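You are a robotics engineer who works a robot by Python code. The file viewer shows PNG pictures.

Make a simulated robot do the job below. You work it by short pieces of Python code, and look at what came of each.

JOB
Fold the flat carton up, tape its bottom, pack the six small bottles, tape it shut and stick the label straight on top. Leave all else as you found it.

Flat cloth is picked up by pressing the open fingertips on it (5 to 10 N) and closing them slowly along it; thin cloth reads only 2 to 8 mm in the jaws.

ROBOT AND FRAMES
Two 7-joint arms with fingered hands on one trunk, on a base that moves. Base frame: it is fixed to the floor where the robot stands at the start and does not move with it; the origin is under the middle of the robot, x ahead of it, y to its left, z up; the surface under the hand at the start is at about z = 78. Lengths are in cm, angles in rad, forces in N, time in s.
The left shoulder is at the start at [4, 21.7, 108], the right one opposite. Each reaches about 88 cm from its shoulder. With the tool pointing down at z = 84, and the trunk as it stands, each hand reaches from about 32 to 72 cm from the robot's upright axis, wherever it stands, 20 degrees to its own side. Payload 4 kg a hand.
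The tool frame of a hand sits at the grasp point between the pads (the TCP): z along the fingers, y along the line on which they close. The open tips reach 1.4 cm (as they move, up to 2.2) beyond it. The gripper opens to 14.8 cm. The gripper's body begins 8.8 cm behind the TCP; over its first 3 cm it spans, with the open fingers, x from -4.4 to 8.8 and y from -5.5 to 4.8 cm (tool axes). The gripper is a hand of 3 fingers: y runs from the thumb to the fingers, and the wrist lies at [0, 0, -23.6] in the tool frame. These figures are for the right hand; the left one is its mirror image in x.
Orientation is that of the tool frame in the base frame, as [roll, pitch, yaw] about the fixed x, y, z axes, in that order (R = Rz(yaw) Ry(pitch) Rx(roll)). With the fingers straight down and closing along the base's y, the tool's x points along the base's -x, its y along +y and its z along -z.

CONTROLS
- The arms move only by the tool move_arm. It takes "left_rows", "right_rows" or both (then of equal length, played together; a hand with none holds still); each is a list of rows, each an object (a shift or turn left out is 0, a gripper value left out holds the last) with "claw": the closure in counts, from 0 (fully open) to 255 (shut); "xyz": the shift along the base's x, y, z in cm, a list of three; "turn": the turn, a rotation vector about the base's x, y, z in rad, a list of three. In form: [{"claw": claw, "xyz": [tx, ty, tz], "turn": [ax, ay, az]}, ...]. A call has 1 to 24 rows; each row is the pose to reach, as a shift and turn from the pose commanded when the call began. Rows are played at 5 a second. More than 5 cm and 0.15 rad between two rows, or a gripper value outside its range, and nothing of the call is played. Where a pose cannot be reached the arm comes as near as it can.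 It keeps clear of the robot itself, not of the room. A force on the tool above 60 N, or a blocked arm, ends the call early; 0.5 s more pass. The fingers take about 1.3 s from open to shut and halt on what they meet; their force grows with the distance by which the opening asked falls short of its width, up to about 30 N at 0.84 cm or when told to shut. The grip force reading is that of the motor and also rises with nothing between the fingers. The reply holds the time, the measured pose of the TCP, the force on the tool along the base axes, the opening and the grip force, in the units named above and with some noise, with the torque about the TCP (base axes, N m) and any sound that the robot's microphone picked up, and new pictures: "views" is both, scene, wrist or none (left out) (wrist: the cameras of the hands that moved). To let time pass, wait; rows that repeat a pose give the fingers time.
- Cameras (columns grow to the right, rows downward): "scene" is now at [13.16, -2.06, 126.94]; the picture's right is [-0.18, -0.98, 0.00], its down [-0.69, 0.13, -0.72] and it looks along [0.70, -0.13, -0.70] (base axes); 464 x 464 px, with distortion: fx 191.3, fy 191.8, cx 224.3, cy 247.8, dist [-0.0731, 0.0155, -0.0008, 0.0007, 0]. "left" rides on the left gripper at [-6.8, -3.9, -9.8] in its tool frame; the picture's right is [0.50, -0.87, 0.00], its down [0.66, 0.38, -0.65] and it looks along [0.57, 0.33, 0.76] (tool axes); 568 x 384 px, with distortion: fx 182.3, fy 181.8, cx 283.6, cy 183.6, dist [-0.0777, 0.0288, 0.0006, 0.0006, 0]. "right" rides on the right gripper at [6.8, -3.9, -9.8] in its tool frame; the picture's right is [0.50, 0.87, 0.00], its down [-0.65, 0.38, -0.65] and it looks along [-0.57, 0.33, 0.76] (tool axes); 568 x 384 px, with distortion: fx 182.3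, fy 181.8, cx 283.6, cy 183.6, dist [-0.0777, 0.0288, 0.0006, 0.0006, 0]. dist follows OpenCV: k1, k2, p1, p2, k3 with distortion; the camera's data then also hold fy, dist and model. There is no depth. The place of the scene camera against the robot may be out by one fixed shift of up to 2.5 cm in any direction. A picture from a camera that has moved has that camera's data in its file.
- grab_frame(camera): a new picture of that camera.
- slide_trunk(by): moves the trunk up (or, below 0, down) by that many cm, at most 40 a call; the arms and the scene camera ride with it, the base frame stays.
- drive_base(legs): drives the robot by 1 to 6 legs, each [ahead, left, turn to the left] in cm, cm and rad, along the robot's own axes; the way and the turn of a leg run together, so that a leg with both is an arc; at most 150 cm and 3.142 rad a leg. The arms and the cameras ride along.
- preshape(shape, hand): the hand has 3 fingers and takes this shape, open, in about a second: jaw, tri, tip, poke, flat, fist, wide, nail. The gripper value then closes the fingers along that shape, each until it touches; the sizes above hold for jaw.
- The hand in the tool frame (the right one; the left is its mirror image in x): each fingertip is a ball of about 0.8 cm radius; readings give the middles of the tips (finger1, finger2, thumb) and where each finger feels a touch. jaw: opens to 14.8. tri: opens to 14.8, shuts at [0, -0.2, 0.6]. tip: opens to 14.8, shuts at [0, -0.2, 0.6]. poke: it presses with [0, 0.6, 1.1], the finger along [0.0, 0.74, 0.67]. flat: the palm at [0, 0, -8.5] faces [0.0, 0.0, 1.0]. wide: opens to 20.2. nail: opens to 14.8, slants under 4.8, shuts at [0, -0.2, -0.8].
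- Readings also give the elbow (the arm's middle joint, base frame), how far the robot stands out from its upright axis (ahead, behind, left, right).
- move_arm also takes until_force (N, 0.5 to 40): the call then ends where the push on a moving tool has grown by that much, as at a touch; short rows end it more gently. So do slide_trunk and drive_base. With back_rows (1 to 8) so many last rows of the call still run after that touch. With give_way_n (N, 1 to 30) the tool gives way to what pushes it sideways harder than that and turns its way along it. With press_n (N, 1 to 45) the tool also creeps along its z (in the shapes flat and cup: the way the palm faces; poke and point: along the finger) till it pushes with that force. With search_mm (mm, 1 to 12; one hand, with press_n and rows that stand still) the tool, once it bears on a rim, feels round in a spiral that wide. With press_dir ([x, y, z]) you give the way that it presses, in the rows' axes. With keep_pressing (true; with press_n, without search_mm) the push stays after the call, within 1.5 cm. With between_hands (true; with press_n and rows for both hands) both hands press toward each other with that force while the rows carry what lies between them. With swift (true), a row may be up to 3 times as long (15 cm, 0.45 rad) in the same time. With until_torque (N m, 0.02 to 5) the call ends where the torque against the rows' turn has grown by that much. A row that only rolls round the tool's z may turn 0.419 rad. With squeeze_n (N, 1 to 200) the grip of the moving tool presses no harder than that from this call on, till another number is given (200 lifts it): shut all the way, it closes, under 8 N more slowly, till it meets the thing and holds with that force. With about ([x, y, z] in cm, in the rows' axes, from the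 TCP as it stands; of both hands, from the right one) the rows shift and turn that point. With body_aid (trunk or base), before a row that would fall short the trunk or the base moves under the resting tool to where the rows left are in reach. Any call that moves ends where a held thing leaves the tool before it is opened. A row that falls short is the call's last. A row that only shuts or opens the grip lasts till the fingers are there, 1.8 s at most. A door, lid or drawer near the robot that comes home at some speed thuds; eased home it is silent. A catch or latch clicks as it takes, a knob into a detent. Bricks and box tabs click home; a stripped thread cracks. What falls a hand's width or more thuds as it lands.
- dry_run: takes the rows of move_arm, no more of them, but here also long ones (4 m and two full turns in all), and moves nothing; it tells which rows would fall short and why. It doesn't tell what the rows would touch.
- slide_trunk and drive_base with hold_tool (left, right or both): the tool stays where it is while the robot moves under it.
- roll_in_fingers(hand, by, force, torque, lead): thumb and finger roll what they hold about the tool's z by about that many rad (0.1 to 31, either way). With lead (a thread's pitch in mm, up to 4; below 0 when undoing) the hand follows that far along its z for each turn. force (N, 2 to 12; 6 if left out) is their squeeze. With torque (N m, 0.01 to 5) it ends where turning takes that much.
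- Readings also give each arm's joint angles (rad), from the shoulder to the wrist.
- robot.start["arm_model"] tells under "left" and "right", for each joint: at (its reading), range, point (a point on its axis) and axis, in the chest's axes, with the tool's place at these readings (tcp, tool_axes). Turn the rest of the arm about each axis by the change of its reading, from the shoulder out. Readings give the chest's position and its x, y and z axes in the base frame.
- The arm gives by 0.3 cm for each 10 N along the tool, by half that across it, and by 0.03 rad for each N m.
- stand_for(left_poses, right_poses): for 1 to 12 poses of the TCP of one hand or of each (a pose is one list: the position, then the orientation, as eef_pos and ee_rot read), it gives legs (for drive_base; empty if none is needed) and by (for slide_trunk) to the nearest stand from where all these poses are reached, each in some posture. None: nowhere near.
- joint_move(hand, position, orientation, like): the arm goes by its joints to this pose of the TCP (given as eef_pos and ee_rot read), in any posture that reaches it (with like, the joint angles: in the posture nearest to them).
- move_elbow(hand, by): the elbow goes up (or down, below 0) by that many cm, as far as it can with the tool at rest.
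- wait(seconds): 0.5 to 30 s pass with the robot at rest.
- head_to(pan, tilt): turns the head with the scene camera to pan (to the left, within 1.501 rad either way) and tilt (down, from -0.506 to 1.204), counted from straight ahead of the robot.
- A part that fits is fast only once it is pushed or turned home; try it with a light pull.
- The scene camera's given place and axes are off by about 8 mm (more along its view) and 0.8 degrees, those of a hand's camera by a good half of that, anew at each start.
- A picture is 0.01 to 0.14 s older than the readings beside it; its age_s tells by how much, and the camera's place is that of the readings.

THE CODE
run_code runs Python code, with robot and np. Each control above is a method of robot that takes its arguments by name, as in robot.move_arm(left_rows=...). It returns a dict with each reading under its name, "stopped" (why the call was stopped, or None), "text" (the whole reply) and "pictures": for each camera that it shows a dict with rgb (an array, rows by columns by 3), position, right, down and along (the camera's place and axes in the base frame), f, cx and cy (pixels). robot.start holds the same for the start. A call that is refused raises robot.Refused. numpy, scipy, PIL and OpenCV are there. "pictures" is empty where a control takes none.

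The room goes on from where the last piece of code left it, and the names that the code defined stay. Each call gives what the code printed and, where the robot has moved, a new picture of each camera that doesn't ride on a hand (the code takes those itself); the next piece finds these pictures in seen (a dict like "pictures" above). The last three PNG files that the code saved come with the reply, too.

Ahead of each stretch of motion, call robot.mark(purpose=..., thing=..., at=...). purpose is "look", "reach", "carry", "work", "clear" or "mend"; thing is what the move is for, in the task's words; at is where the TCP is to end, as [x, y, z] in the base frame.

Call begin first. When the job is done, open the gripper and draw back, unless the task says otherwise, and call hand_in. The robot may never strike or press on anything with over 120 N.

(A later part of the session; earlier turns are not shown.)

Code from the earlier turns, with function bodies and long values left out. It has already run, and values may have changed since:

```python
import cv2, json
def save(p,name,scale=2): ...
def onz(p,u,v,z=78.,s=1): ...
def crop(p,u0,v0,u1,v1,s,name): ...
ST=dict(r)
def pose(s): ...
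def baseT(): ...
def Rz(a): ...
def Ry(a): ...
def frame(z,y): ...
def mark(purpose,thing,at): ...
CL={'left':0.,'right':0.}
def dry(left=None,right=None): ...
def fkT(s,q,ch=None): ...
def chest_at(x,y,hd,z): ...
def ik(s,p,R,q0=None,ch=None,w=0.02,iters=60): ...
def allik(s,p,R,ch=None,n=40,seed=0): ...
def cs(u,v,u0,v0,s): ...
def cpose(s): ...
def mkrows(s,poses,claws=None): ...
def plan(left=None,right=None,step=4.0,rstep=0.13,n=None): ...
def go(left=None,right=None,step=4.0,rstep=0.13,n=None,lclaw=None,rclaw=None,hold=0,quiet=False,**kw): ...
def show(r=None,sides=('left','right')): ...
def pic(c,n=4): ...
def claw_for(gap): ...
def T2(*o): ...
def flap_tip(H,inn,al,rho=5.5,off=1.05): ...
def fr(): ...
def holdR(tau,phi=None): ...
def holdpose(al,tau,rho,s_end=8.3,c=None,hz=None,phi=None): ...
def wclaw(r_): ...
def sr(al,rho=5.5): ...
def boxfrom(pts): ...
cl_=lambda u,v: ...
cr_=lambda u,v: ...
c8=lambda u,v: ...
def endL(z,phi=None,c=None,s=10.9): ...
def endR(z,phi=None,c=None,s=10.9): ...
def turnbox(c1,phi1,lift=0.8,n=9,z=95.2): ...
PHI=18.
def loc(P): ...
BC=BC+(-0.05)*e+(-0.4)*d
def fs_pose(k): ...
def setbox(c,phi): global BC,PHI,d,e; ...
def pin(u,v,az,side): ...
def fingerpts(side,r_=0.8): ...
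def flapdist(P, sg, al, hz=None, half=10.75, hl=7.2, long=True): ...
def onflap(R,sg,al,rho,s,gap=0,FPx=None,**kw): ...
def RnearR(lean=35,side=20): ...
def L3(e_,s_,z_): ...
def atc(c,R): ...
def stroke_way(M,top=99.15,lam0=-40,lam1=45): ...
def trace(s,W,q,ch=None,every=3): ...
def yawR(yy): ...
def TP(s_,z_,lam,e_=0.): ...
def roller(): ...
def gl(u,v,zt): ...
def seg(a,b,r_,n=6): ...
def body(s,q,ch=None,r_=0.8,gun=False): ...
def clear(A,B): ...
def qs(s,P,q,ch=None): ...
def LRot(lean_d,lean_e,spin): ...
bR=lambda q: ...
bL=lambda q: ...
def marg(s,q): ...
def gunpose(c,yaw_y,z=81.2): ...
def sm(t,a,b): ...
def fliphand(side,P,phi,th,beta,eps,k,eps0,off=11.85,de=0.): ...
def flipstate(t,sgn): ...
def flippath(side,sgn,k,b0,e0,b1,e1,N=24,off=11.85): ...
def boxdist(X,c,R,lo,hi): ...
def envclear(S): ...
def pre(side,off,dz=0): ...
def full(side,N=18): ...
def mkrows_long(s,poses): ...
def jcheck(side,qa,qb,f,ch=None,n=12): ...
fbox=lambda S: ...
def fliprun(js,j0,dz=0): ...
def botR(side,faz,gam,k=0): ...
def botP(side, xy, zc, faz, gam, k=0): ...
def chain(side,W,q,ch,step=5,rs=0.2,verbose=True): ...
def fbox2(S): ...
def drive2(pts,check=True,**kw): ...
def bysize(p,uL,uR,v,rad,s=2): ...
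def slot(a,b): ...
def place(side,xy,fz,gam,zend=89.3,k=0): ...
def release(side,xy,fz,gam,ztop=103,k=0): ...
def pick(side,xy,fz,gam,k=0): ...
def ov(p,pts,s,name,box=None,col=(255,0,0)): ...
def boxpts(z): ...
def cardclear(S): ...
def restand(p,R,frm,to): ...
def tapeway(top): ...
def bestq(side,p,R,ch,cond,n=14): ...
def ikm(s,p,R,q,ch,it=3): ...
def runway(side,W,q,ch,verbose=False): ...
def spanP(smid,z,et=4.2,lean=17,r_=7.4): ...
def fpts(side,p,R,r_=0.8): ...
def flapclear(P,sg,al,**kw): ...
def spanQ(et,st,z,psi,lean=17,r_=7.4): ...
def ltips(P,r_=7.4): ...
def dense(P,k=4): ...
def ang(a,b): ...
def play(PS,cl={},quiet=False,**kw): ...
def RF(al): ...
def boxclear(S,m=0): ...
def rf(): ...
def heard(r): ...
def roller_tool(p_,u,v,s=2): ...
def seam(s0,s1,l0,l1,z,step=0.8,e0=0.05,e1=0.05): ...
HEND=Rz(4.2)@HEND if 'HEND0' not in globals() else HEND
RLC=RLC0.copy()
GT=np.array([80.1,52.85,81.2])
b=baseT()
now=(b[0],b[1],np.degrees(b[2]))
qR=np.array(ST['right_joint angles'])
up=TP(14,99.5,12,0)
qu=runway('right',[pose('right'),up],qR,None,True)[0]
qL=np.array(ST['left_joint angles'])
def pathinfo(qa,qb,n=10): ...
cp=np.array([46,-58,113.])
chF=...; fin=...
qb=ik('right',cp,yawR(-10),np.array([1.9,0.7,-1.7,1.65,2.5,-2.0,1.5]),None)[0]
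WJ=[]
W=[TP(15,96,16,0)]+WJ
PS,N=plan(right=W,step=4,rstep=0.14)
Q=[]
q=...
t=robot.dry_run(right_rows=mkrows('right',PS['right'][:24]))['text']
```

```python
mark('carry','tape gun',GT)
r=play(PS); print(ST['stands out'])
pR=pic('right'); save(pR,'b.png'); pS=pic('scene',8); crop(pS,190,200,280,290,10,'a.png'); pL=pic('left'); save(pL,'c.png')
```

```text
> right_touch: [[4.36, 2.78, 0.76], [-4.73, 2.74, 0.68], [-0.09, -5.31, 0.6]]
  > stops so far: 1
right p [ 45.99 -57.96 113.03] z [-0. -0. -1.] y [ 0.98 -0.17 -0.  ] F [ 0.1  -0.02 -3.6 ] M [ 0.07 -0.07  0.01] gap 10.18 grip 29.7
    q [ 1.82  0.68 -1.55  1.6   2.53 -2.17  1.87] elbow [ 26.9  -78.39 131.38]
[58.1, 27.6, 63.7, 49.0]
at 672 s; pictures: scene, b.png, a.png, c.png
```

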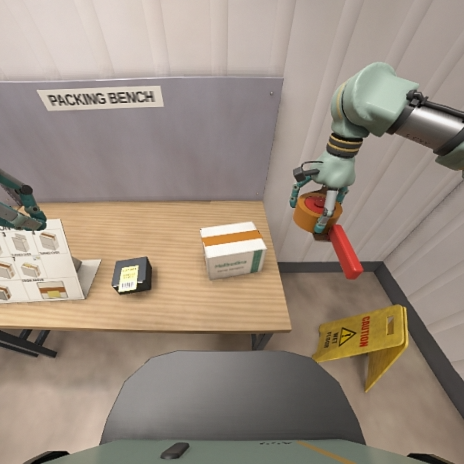

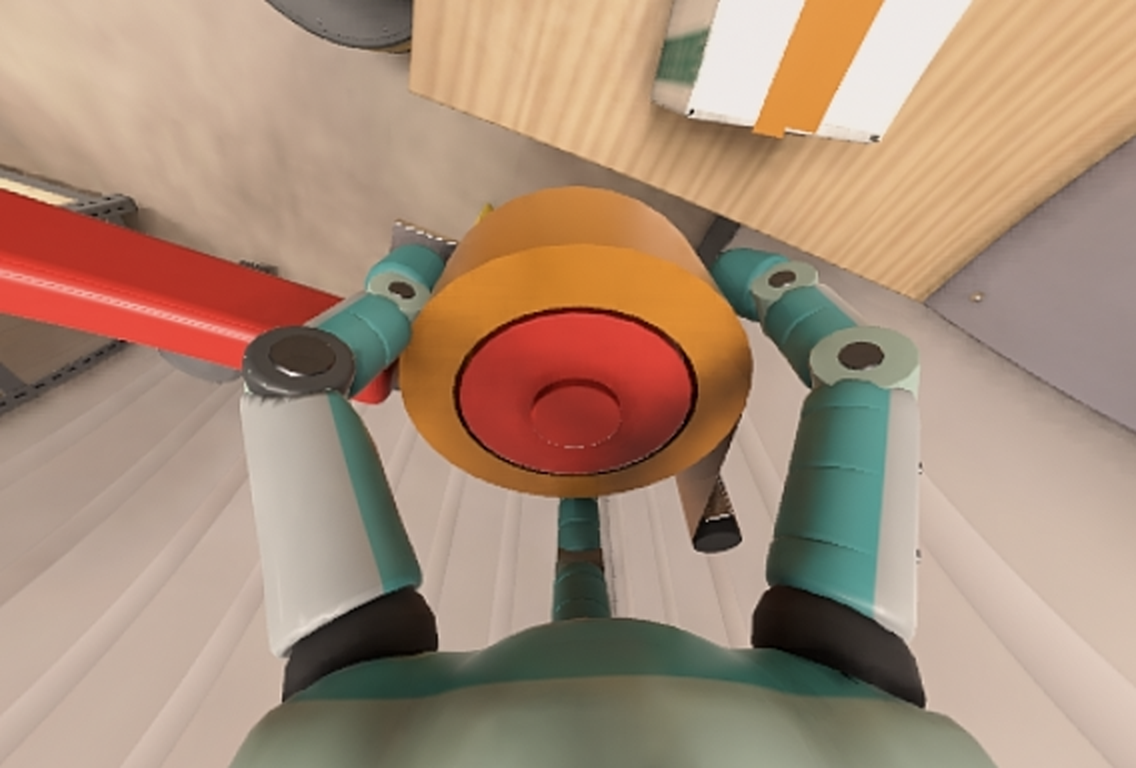

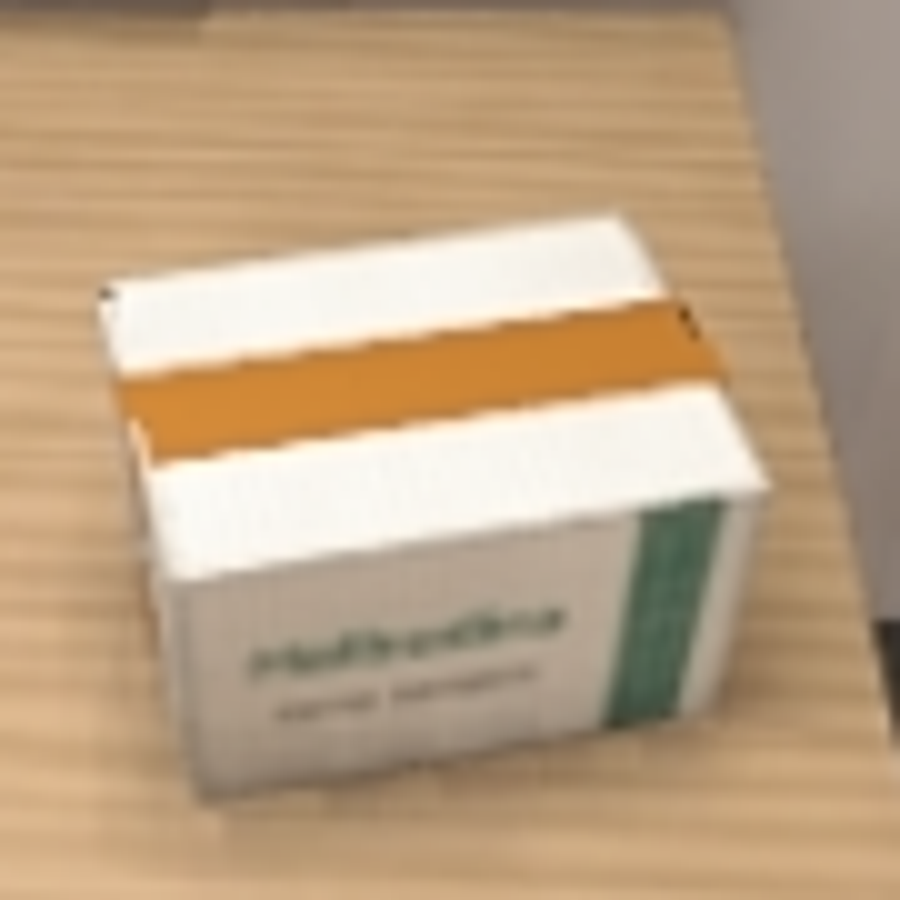

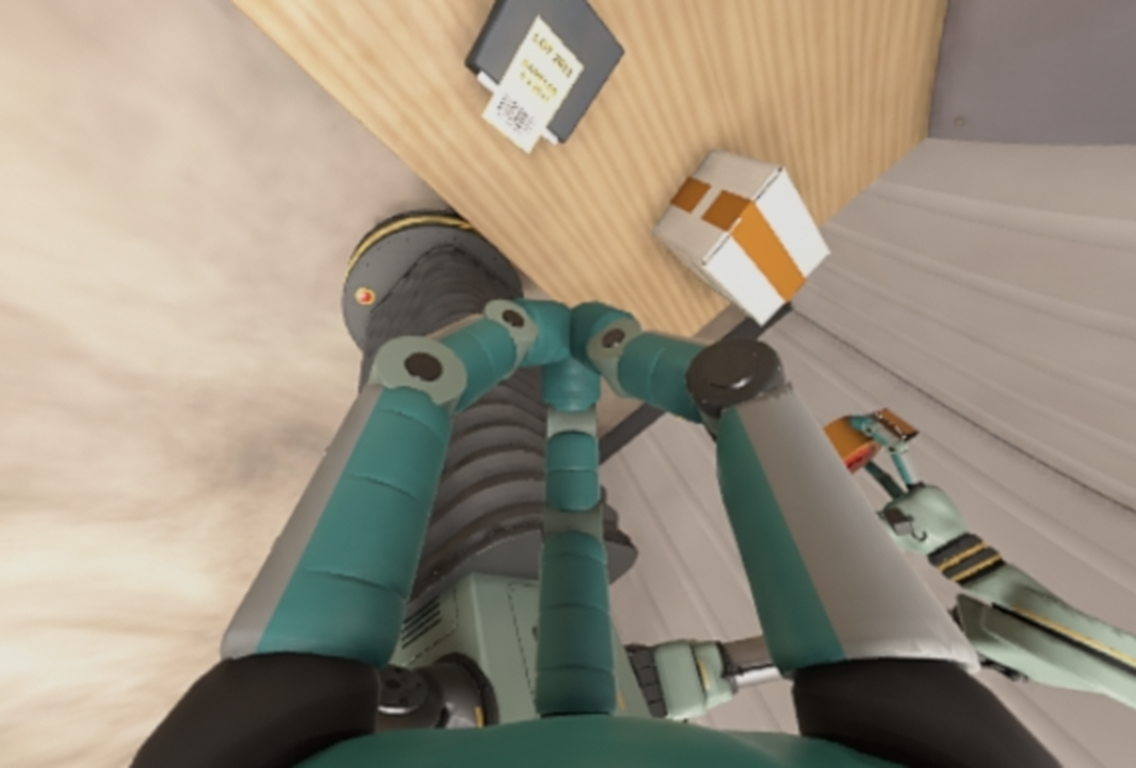

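```python
pL_lab=pic('left',8); pS_lab=pic('scene',10)
r=drive2([(-5.5,42,0),(1.6,62,56)])
print(r['text'][:300]); show(None)
pS=pic('scene'); save(pS,'a.png'); pR=pic('right'); save(pR,'b.png')
```

```text
max Tx on the way 1.8
base [ 1.59 62.19] 55.66284979695948 None
clock: 680.2
left_eef_pos: [-30.54, 110.76, 121.14]
left_ee_rot: [-2.824, -0.155, -0.563]
left_ft_force: [-0.2, 0.4, 0.2]
left_ft_torque: [0.04, 0.01, -0.01]
left_finger_gap: 0.0
left_gripper_force: 29.5
left_shape: wide
left_fingertips: [[-0.41, 0.47, 0.49], [0.49, 0.38, 0.53], [0.01, -0.35, 0.48]]
left p [ -6.15 114.73 121.14] z [ 0.32  0.12 -0.94] y [-0.63 -0.71 -0.31] F [-0.11  0.43  0.2 ] M [ 0.04  0.   -0.01] gap 0.0 grip 29.5
    q [ 2.42  1.34 -1.85  2.07 -1.83  1.96 -0.02] elbow [-38.35 103.91 131.98]
right p [ 49.17  92.99 113.14] z [ 0. -0. -1.] y [ 0.7   0.72 -0.  ] F [-1.2  -0.35 -4.4 ] M [ 0.04 -0.01  0.01] gap 10.19 grip 30.2
    q [ 1.8   0.68 -1.51  1.61  2.53 -2.2   1.9 ] elbow [ 55.59  66.13 131.28]
at 680 s; pictures: scene, a.png, b.png
```

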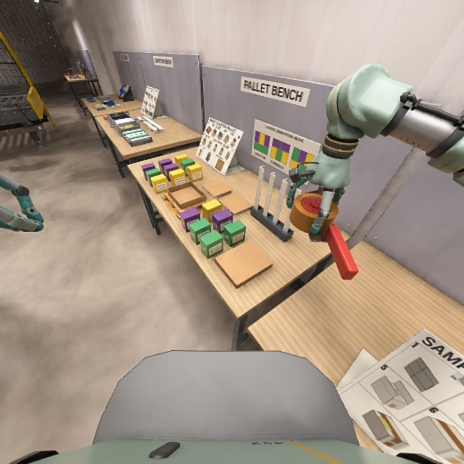

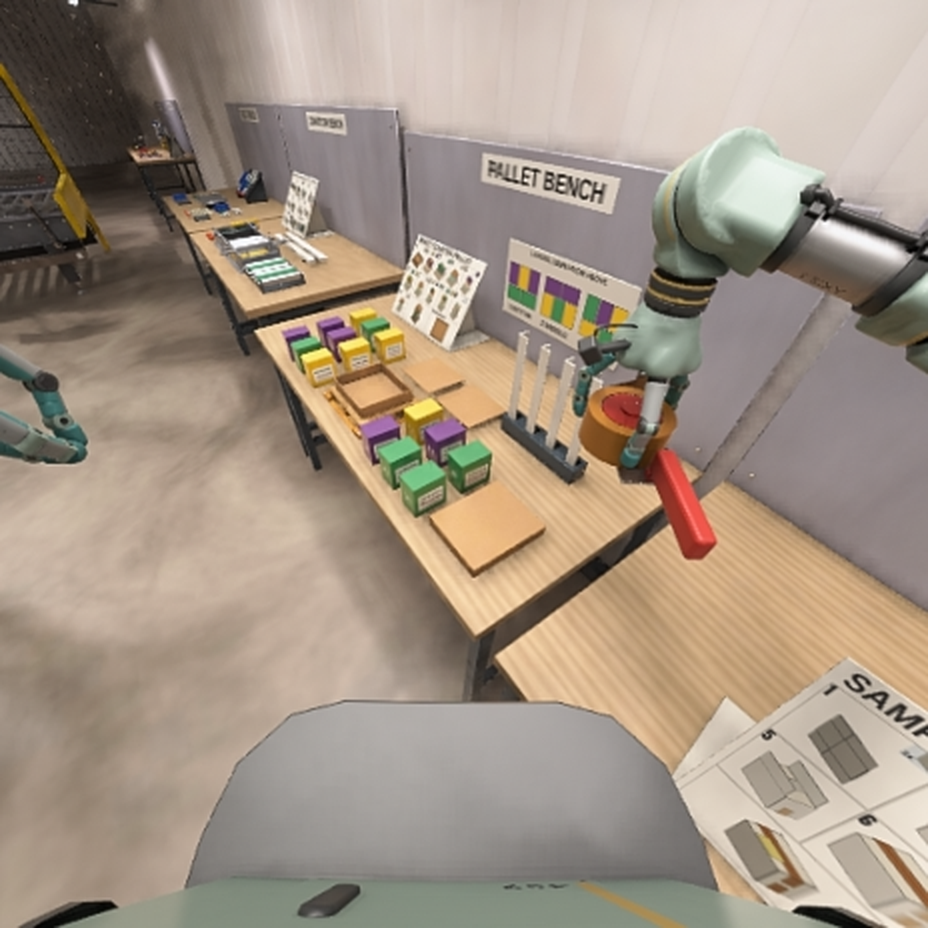

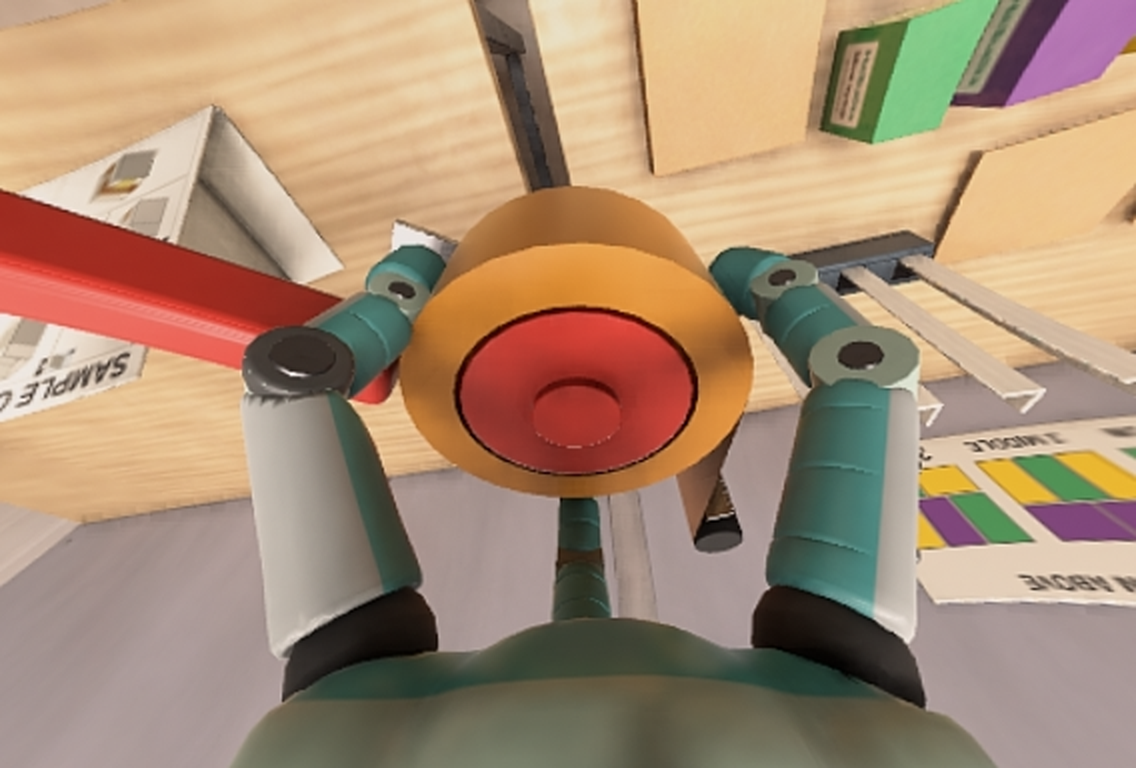

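```python
W=[(np.array([72,63,113.]),yawR(15)),(np.array([79.5,53.5,106.]),yawR(3)),(np.array([80.1,52.85,94.]),yawR(2))]
dry(right=W+[(GT,yawR(2))])
r=go(right=W,step=4,hold=2); q=np.array(ST['right_joint angles']); print('card',cardclear(bR(q)),fr()[1])
q2=ik('right',GT,yawR(2),q,None)[0]; print(cardclear(bR(q2)))
pR=pic('right'); ov(pR,[[80.1,52.85,78.05],GT+yawR(2)@HEND-[0,0,2.6]],2,'b.png')
```

```text
every row is in reach
right fingertips at the last pose, as now bent (base frame): [[68.6, 74.1, 80.4], [71.2, 64.7, 80.4], [61.5, 67.4, 80.4]]
  > left_mean force: [0.02, -0.01, -0.05]
  > right_mean force: [0.07, 0.37, -4.42]
  > right_touch: [[4.44, 2.8, 0.69], [-4.69, 2.83, 0.72], [-0.07, -5.34, 0.71]]
  > stops so far: 1
right p [80.08 52.9  93.84] z [-0.  0. -1.] y [ 1.    0.03 -0.  ] F [ 0.09 -0.53 -4.6 ] M [ 0.05 -0.05 -0.01] gap 10.19 grip 30.1
    q [ 1.4   1.44 -1.6   1.09  2.14 -1.65  1.07] elbow [ 55.6   39.23 122.78]
card 11.564624677909947 [ 0.15  0.35 -4.42]
7.045097668106326
at 686 s; pictures: scene, b.png
```

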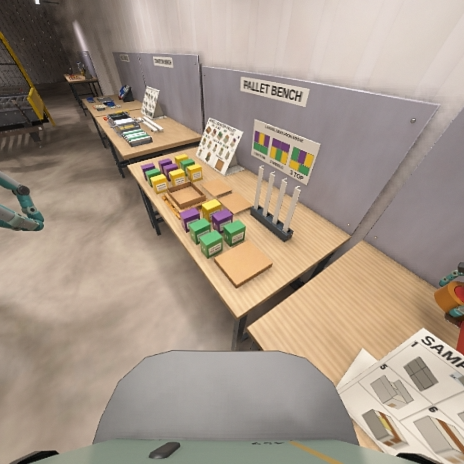

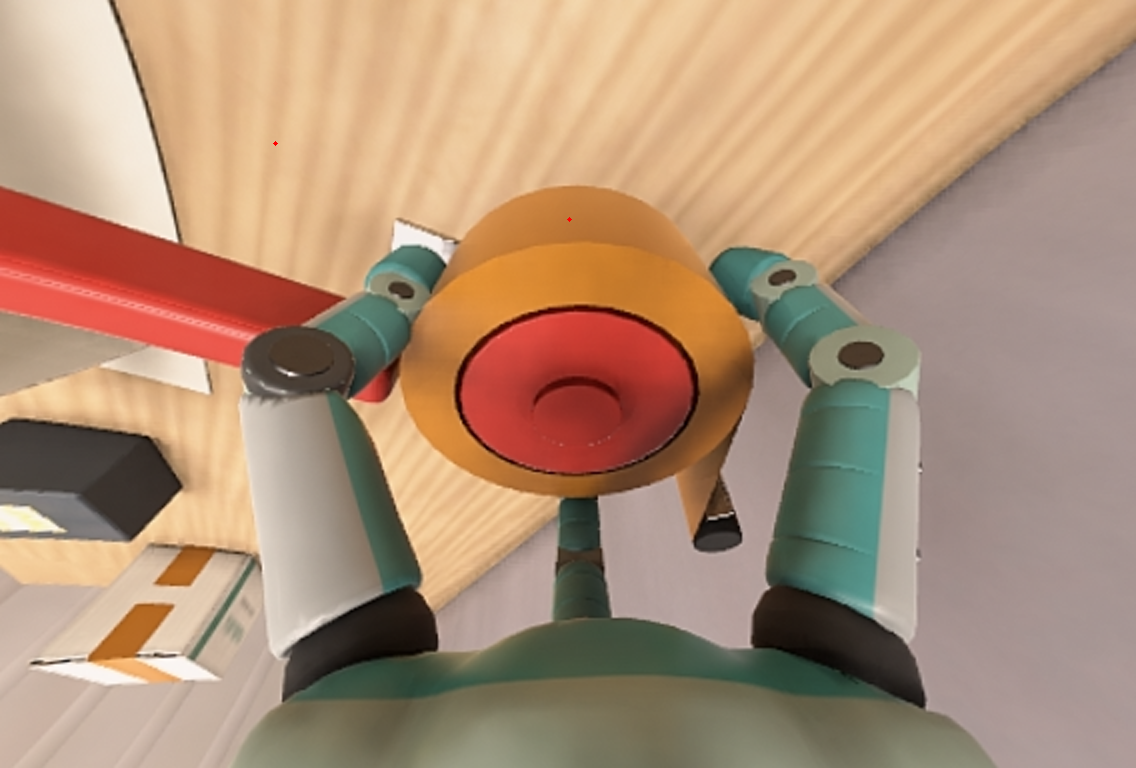

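```python
r=go(right=[(GT+[0,0,1.4],yawR(2))],step=3,quiet=True)
r=go(right=[(GT+[0,0,-0.5],yawR(2))],step=0.35,until_force=4)
print(cardclear(bR(np.array(ST['right_joint angles']))))
```

```text
STOPPED: stopped in row 6 (right hand): the force on the tool changed by as much as was asked; the commanded pose now lies on the row's line, as far along as the tool got
  > right_touch: [[4.42, 2.66, 0.69], [-4.76, 2.75, 0.66], [-0.06, -5.34, 0.76]]
  > stops so far: 1
  > stopped in row 6 (right hand): the force on the tool changed by as much as was asked; the commanded pose now lies on the row's line, as far along as the tool got
right p [80.2  52.88 81.16] z [ 0.  0. -1.] y [1.   0.03 0.  ] F [-0.45  1.22 -2.2 ] M [-0.07 -0.05  0.03] gap 10.18 grip 30.3
    q [ 1.09  1.28 -1.68  0.85  2.21 -1.24  0.79] elbow [ 56.61  44.1  118.07]
7.558864904448727
at 689 s; pictures: scene
```

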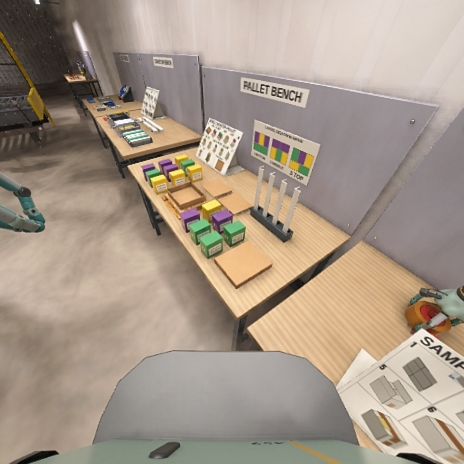

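```python
mark('clear','tape gun',[56,78,113])
b=baseT(); now=(b[0],b[1],np.degrees(b[2])); fin=(-6,-36,0)
RP=RnearR(20,20)
end=restand(np.array([44,-66,113.]),RP,fin,now); print(end[0])
p,R=cpose('right')
r=play({'right':[(p+[0,0,-0.1],R)]*3},{'right':[claw_for(11),claw_for(12.6),claw_for(12.8)]},quiet=True); CL['right']=claw_for(12.8)
r=go(right=[(p+[0,0,4],R),(p+[0,0,13],R)],step=3,quiet=True); print(r['stopped'])
pR=pic('right'); save(pR,'b.png')
W=[(p+[-1.5,1.5,25],yawR(15)),(np.array([70,65,113.]),yawR(60)),end]
dry(right=W)
qq,o=runway('right',[pose('right')]+W,np.array(ST['right_joint angles']),None,True)
print(onz(pR,575,262,83.6,2))
```

```text
[ 54.57  86.55 113.  ]
None
every row is in reach
right fingertips at the last pose, as now bent (base frame): [[28.0, 93.3, 113.3], [35.7, 103.1, 115.0], [39.9, 92.8, 109.3]]
    0 [ 41.62  84.15 106.16] [ 1.6   1.44 -1.41  1.17  2.26 -2.18  1.19] elb [ 56.  39. 125.] 0.6
    1 [ 35.44  96.41 113.  ] [ 1.87  1.35 -1.55  1.52  2.55 -2.43  1.04] elb [ 57.  42. 128.] 0.31
    2 [ 25.08 120.81 113.  ] [ 1.57  1.14 -1.26  1.8   2.33 -1.7  -0.12] elb [ 58.  50. 125.] 0.35
[80.76 52.22 83.6 ]
at 693 s; pictures: scene, b.png
```

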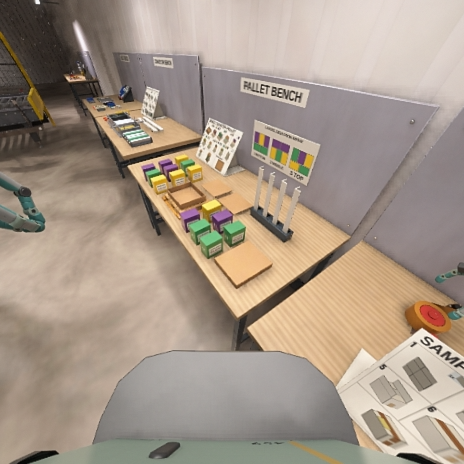

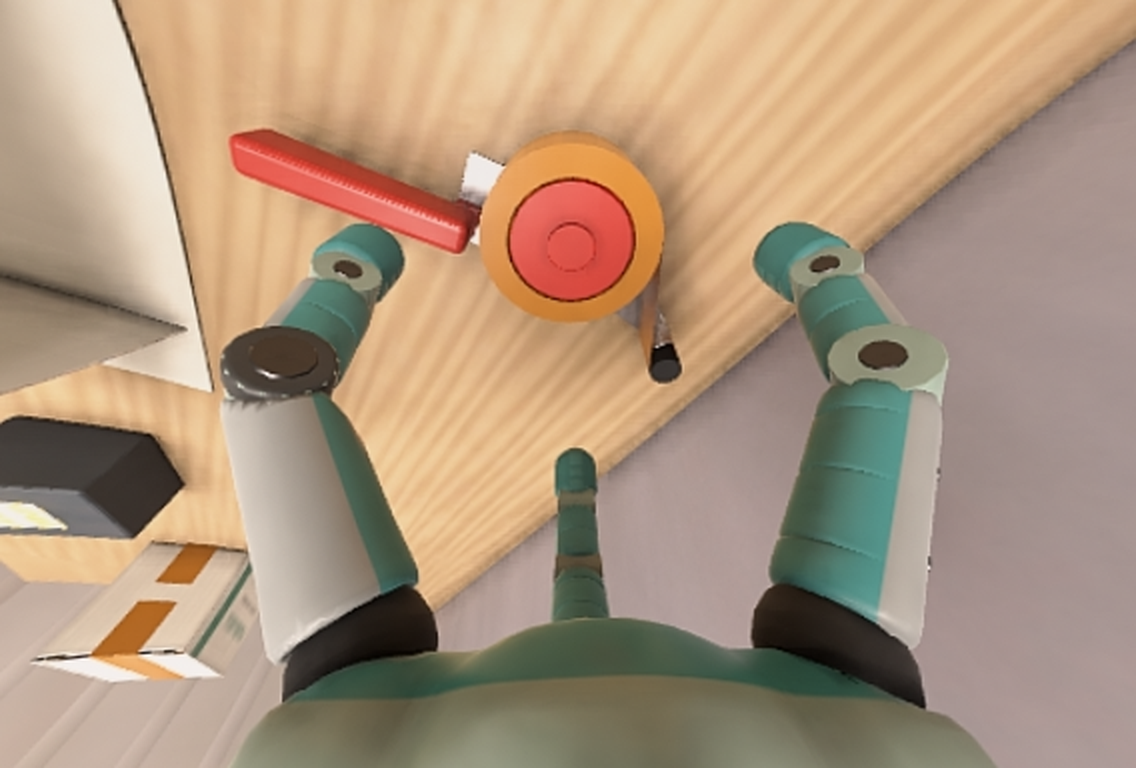

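```python
print(onz(pR,571,246,83.9,2))
r=go(right=W,rclaw=255,step=4)
mark('reach','label',[38.5,-2.4,85.3])
r=drive2([(-5.8,42,0),(-6,-34,0)])
pS=pic('scene',10); pL=pic('left',8); pR=pic('right',8)
crop(pS,105,245,175,305,14,'a.png'); save(pL,'c.png'); save(pR,'b.png'); show(None)
```

```text
[79.97 53.04 83.9 ]
  > stops so far: 1
right p [ 54.53  86.53 113.28] z [-0.2   0.42 -0.88] y [-0.62  0.64  0.45] F [ 0.19  0.88 -0.5 ] M [-0.01 -0.01 -0.04] gap 0.01 grip 29.6
    q [ 1.45  1.13 -1.08  1.82  2.34 -1.8  -0.05] elbow [ 58.51  50.67 123.94]
max Tx on the way 1.8
base [ -5.64 -34.76] 0.5443099053742826 None
left p [ 33.1    1.65 120.94] z [ 0.28 -0.2  -0.94] y [-0.94  0.12 -0.31] F [ 0.42 -0.4   0.1 ] M [-0.01  0.    0.02] gap 0.0 grip 30.6
    q [ 2.43  1.34 -1.88  2.07 -1.83  1.94 -0.02] elbow [  5.81  22.08 132.11]
right p [ 44.63 -64.14 113.17] z [ 0.23  0.4  -0.88] y [0.17 0.88 0.45] F [-0.31 -0.03  0.5 ] M [ 0.02 -0.02 -0.01] gap 0.01 grip 29.9
    q [ 1.45  1.13 -1.08  1.82  2.34 -1.8  -0.05] elbow [ 17.09 -88.11 123.73]
at 704 s; pictures: scene, a.png, c.png, b.png
```

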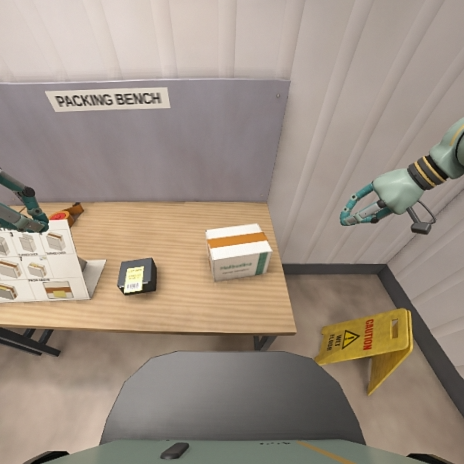

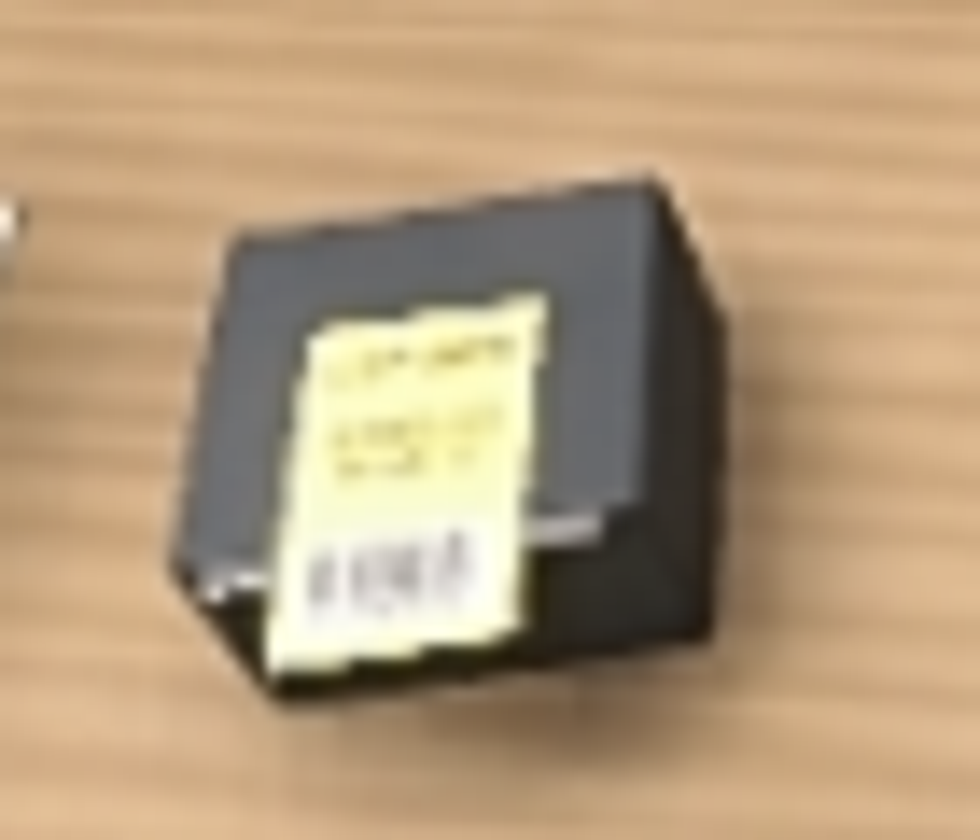

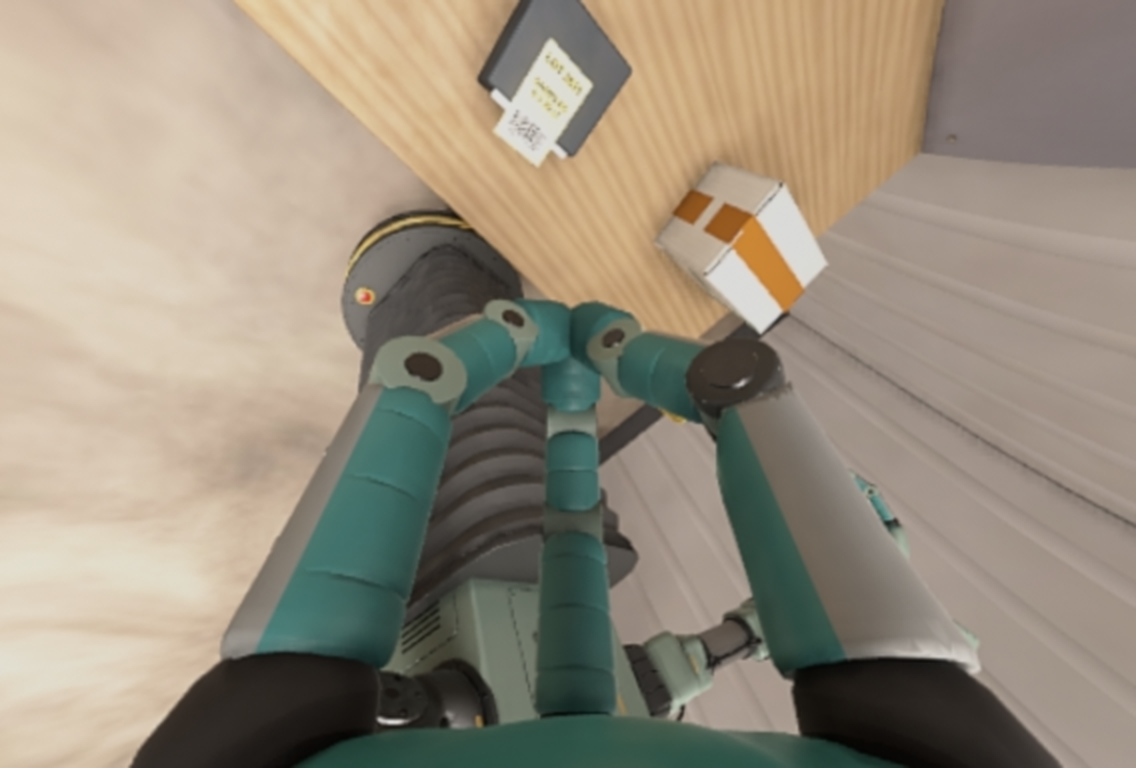

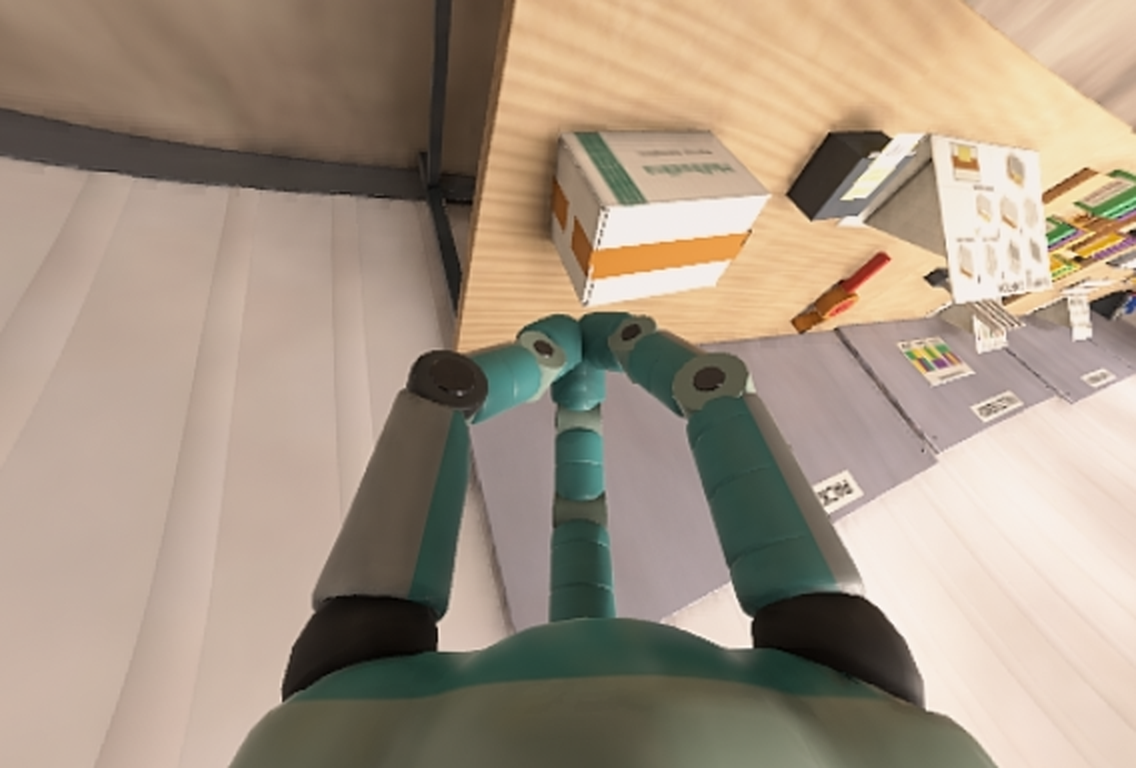

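```python
crop(pL,230,5,325,95,10,'c.png'); crop(pS,198,218,280,288,12,'a.png'); crop(pR,265,55,475,165,5,'b.png')
for nm,uv in [('NL',(268,675)),('NR',(520,632)),('FL',(310,330)),('FR',(548,293)),('lipL',(200,602)),('lipR',(600,537)),('prNL',(168,570)),('prNR',(637,507))]:
    print(nm,onz(pS,*cs(*uv,105,245,14)[:2],85.25,1).round(2))
for nm,uv in [('prbL',(280,712)),('prbR',(712,640))]: print(nm,onz(pS,*cs(*uv,105,245,14)[:2],78.05,1).round(2))
H=cv2.getPerspectiveTransform(np.float32([(545,517),(733,540),(700,637),(517,612)]),np.float32([(10.85,7.35),(-10.85,7.35),(-10.85,-7.35),(10.85,-7.35)]))
print(cv2.perspectiveTransform(np.float32([[(577,577),(657,585),(650,627),(567,618)]]),H).round(1))
```

```text
NL [37.79  0.7  85.25]
NR [39.18 -5.25 85.25]
FL [47.99  3.16 85.25]
FR [49.38 -3.02 85.25]
lipL [39.73  3.15 85.25]
lipR [41.9  -6.52 85.25]
prNL [40.6   4.31 85.25]
prNR [42.8  -7.24 85.25]
prbL [40.42  4.23 78.05]
prbR [42.99 -7.16 78.05]
[[[ 5.1 -0.9]
  [-4.2 -0.5]
  [-4.9 -6.9]
  [ 4.8 -7.2]]]
at 704 s; pictures: c.png, a.png, b.png
```

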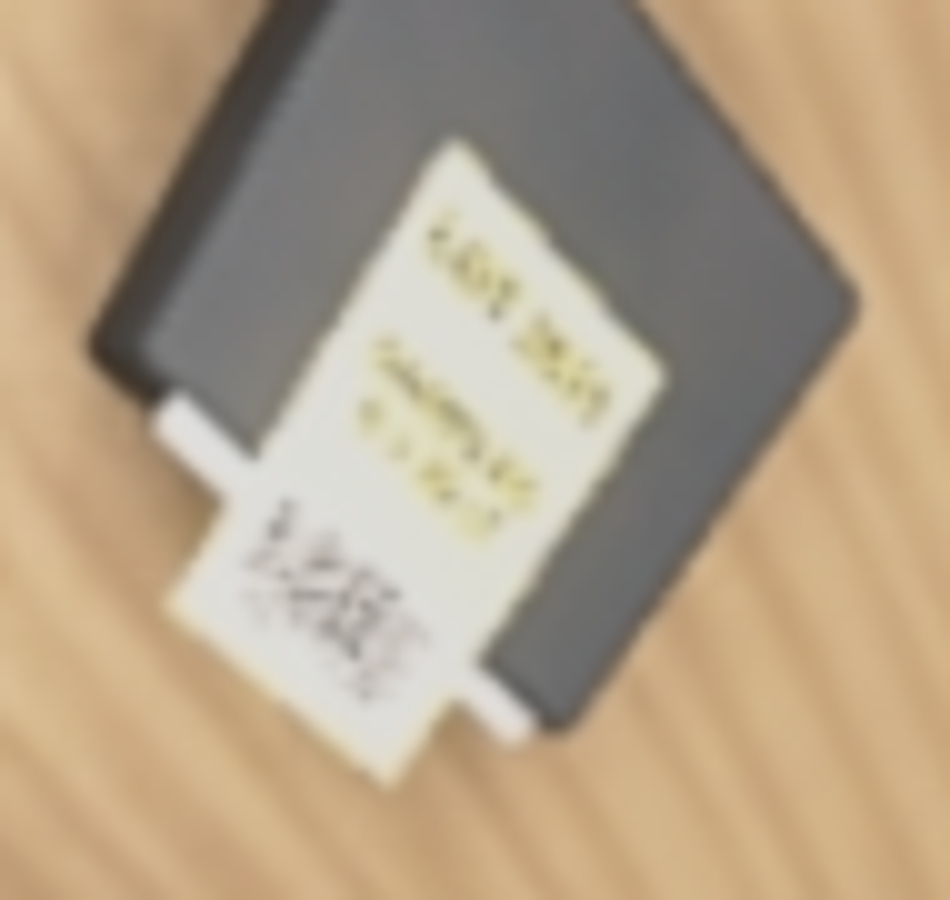

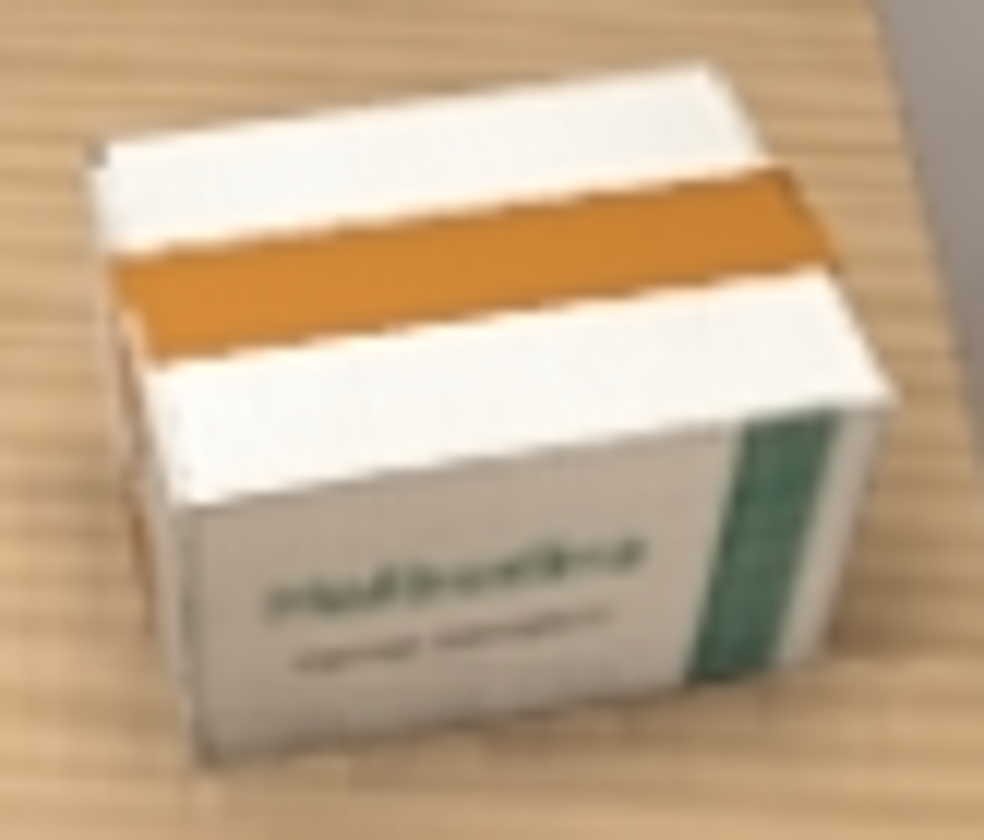

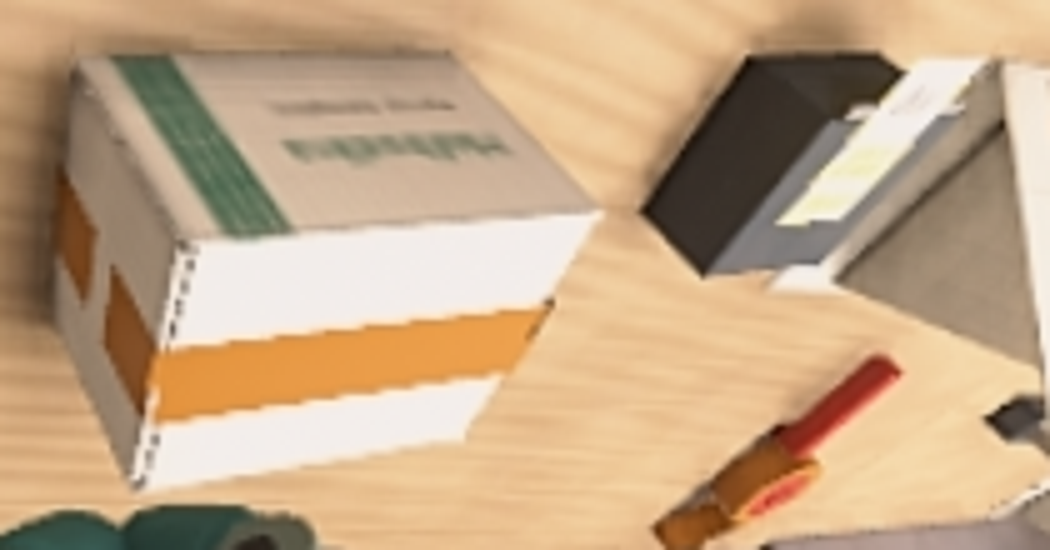

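```python
# carton frame from the top's corners
C=[onz(pS,*cs(*uv,198,218,12)[:2],92.15,1) for uv in [(172,510),(895,403),(712,63),(88,150)]]
print([loc(c) for c in C],ang(C[1],C[0]),ang(C[2],C[3]))
C2=[onz(pR,*cs(*uv,265,55,5)[:2],92.15,1) for uv in [(603,213),(178,240),(136,490),(465,440)]]
print([loc(c) for c in C2],ang(C2[1],C2[0]),ang(C2[2],C2[3]))
for uv in [(165,603),(390,790),(455,138),(668,378)]:
    u,v,_=cs(*uv,230,5,10); print('L',onz(pL,u-3,v+3.5,85.25,1).round(2),onz(pL,u,v,85.25,1).round(2))
LA=13.0; LD=Rz(LA)@np.array([1.,0,0]); LE=np.array([38.5,-2.3,85.25])
def pinP(depth,dz=0,pitch=0,la=None):
    la=LA if la is None else la
    R=Rz(la)@Ry(pitch)@frame([1,0,0],[0,0,-1]); return LE+Rz(la)@np.array([depth,0,dz])-R@np.array([0,-0.2,0.55]),R
W=[pinP(-5,18,35),pinP(-5,4,8),pinP(-4,0,0)]
dry(left=W+[pinP(1.1)])
qq,o=runway('left',[pose('left')]+W+[pinP(1.1)],np.array(ST['left_joint angles']),None,True)
```

```text
[array([-7.38,  9.35, 92.15]), array([ -7.76, -12.15,  92.15]), array([  7.67, -11.58,  92.15]), array([ 7.62,  9.62, 92.15])] 11.600783209692054 12.71968437878796
[array([-7.28,  8.46, 92.15]), array([ -7.9 , -12.72,  92.15]), array([  6.79, -11.93,  92.15]), array([ 7.75,  9.1 , 92.15])] 10.900928220274778 9.980866451303527
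L [37.29  0.81 85.25] [38.23  0.85 85.25]
L [38.45 -5.31 85.25] [39.48 -5.23 85.25]
L [47.35  2.75 85.25] [48.18  2.78 85.25]
L [48.55 -3.25 85.25] [49.47 -3.18 85.25]
left hand would fall short: row 3, 4, 5, 6, 7, 8, 9, 10, 11, 12, 13 (row 3: joint 4 at its end (1 is at the shoulder); short by 0.4 cm and 0.017 rad; another posture of the arm reaches the last pose; with body_aid the robot looks for a place from which the rows are in reach)
left fingertips at the last pose, as now bent (base frame): [[38.8, 6.8, 84.7], [39.3, 5.9, 84.8], [39.0, 6.4, 85.6]]
    0 [-15.55  37.56 103.4 ] [ 1.92  1.51 -1.9   2.41 -2.45  1.29  0.79] elb [  3.  24. 125.] -12.1
    1 [-15.56  37.56  89.13] [ 1.9   2.24 -2.27  2.41 -2.43  0.35  0.36] elb [-21.  17. 116.] -23.1
    2 [-14.53  37.57  85.05] [ 1.94  2.31 -2.27  2.43 -2.39  0.35  0.25] elb [-23.  16. 114.] -27.6
    3 [-9.43 37.61 85.05] [ 1.85  2.01 -2.28  2.23 -2.36  0.16  0.44] elb [-15.  21. 119.] -28.4
at 704 s; pictures: scene
```

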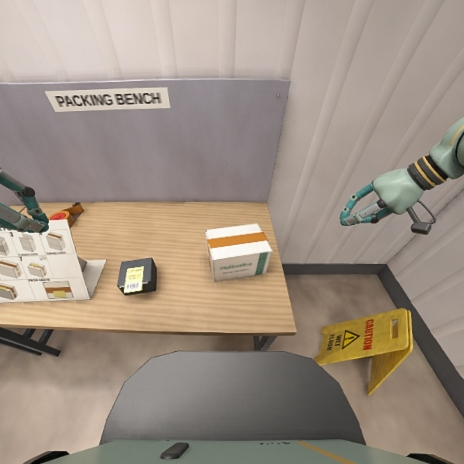

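```python
setbox(L3(0,-1.3,0)[:2],11.8); print(BC)
qL=np.array(ST['left_joint angles'])
pre=pinP(-4.5,0.3,0)
S=allik('left',*pre,None,n=120,seed=2)
for s_ in sorted(S,key=lambda s_:np.abs(s_[0]-qL).sum()-3*s_[2])[:10]: print(s_[0].round(2),s_[1].round(0),round(s_[2],2))
def labP(s_end,e_,zpin,tilt):   # pinch point; label's free end points to -d
    R=Rz(PHI-90)@Ry(tilt)@frame([1,0,0],[0,0,-1]); return L3(e_,s_end,zpin)-R@np.array([0,-0.2,0.55]),R
S2=allik('left',*labP(3.8,-3.5,94.5,14),None,n=120,seed=2)
print('place')
for s_ in sorted([x for x in S2 if x[0][2]<0],key=lambda s_:-s_[2])[:8]: print(s_[0].round(2),s_[1].round(0),round(s_[2],2))
```

```text
[ 56.73 -38.09   0.  ]
[ 0.56  0.88 -1.92  1.97  1.23  2.26  1.31] [ 11.  14. 102.] 0.54
[ 0.56  0.88 -1.92  1.97  1.22  2.27  1.31] [ 11.  14. 102.] 0.54
[ 0.44  0.9  -1.75  1.97  1.26  2.12  1.36] [  8.  14. 101.] 0.54
[ 0.43  0.9  -1.74  1.97  1.26  2.12  1.36] [  8.  14. 101.] 0.54
[ 0.5   0.89 -1.84  1.97 -0.35 -2.2  -0.25] [ 10.  14. 102.] 0.54
[ 0.79  0.79 -2.26  1.97  1.07  2.66  1.14] [ 16.  12. 104.] 0.2
[ 0.39  0.9  -1.68  1.97 -0.47 -2.07 -0.37] [  7.  14. 101.] 0.54
[ 0.61  0.86 -2.    1.97 -0.2  -2.34 -0.12] [ 12.  13. 103.] 0.52
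[ 0.02  0.87 -1.17  1.97  1.34  1.68  1.47] [-0. 13. 99.] 0.54
[ 0.02  0.87 -1.17  1.97  1.34  1.67  1.47] [-0. 13. 99.] 0.54
place
[ 1.1   0.56 -1.55  1.3  -0.46  0.66 -1.94] [ 27.   4. 110.] 0.96
[ 0.96  0.54 -1.28  1.3  -0.85  0.74 -1.72] [ 26.   4. 106.] 0.94
[ 0.95  0.54 -1.26  1.3  -0.88  0.75 -1.71] [ 25.   4. 106.] 0.94
[ 0.88  0.51 -1.12  1.3  -1.07  0.82 -1.63] [ 25.   3. 104.] 0.91
[ 0.77  0.44 -0.86  1.3  -1.38  0.98 -1.55] [ 23.   1. 101.] 0.85
[ 0.68  0.36 -0.65  1.3  -1.63  1.14 -1.54] [22. -1. 99.] 0.76
[ 1.24  0.55 -1.8   1.3  -0.06  0.64 -2.22] [ 29.   4. 113.] 0.76
[ 0.68  0.36 -0.63  1.3  -1.64  1.15 -1.54] [22. -2. 99.] 0.76
at 704 s; pictures: none, as the robot has not moved
```

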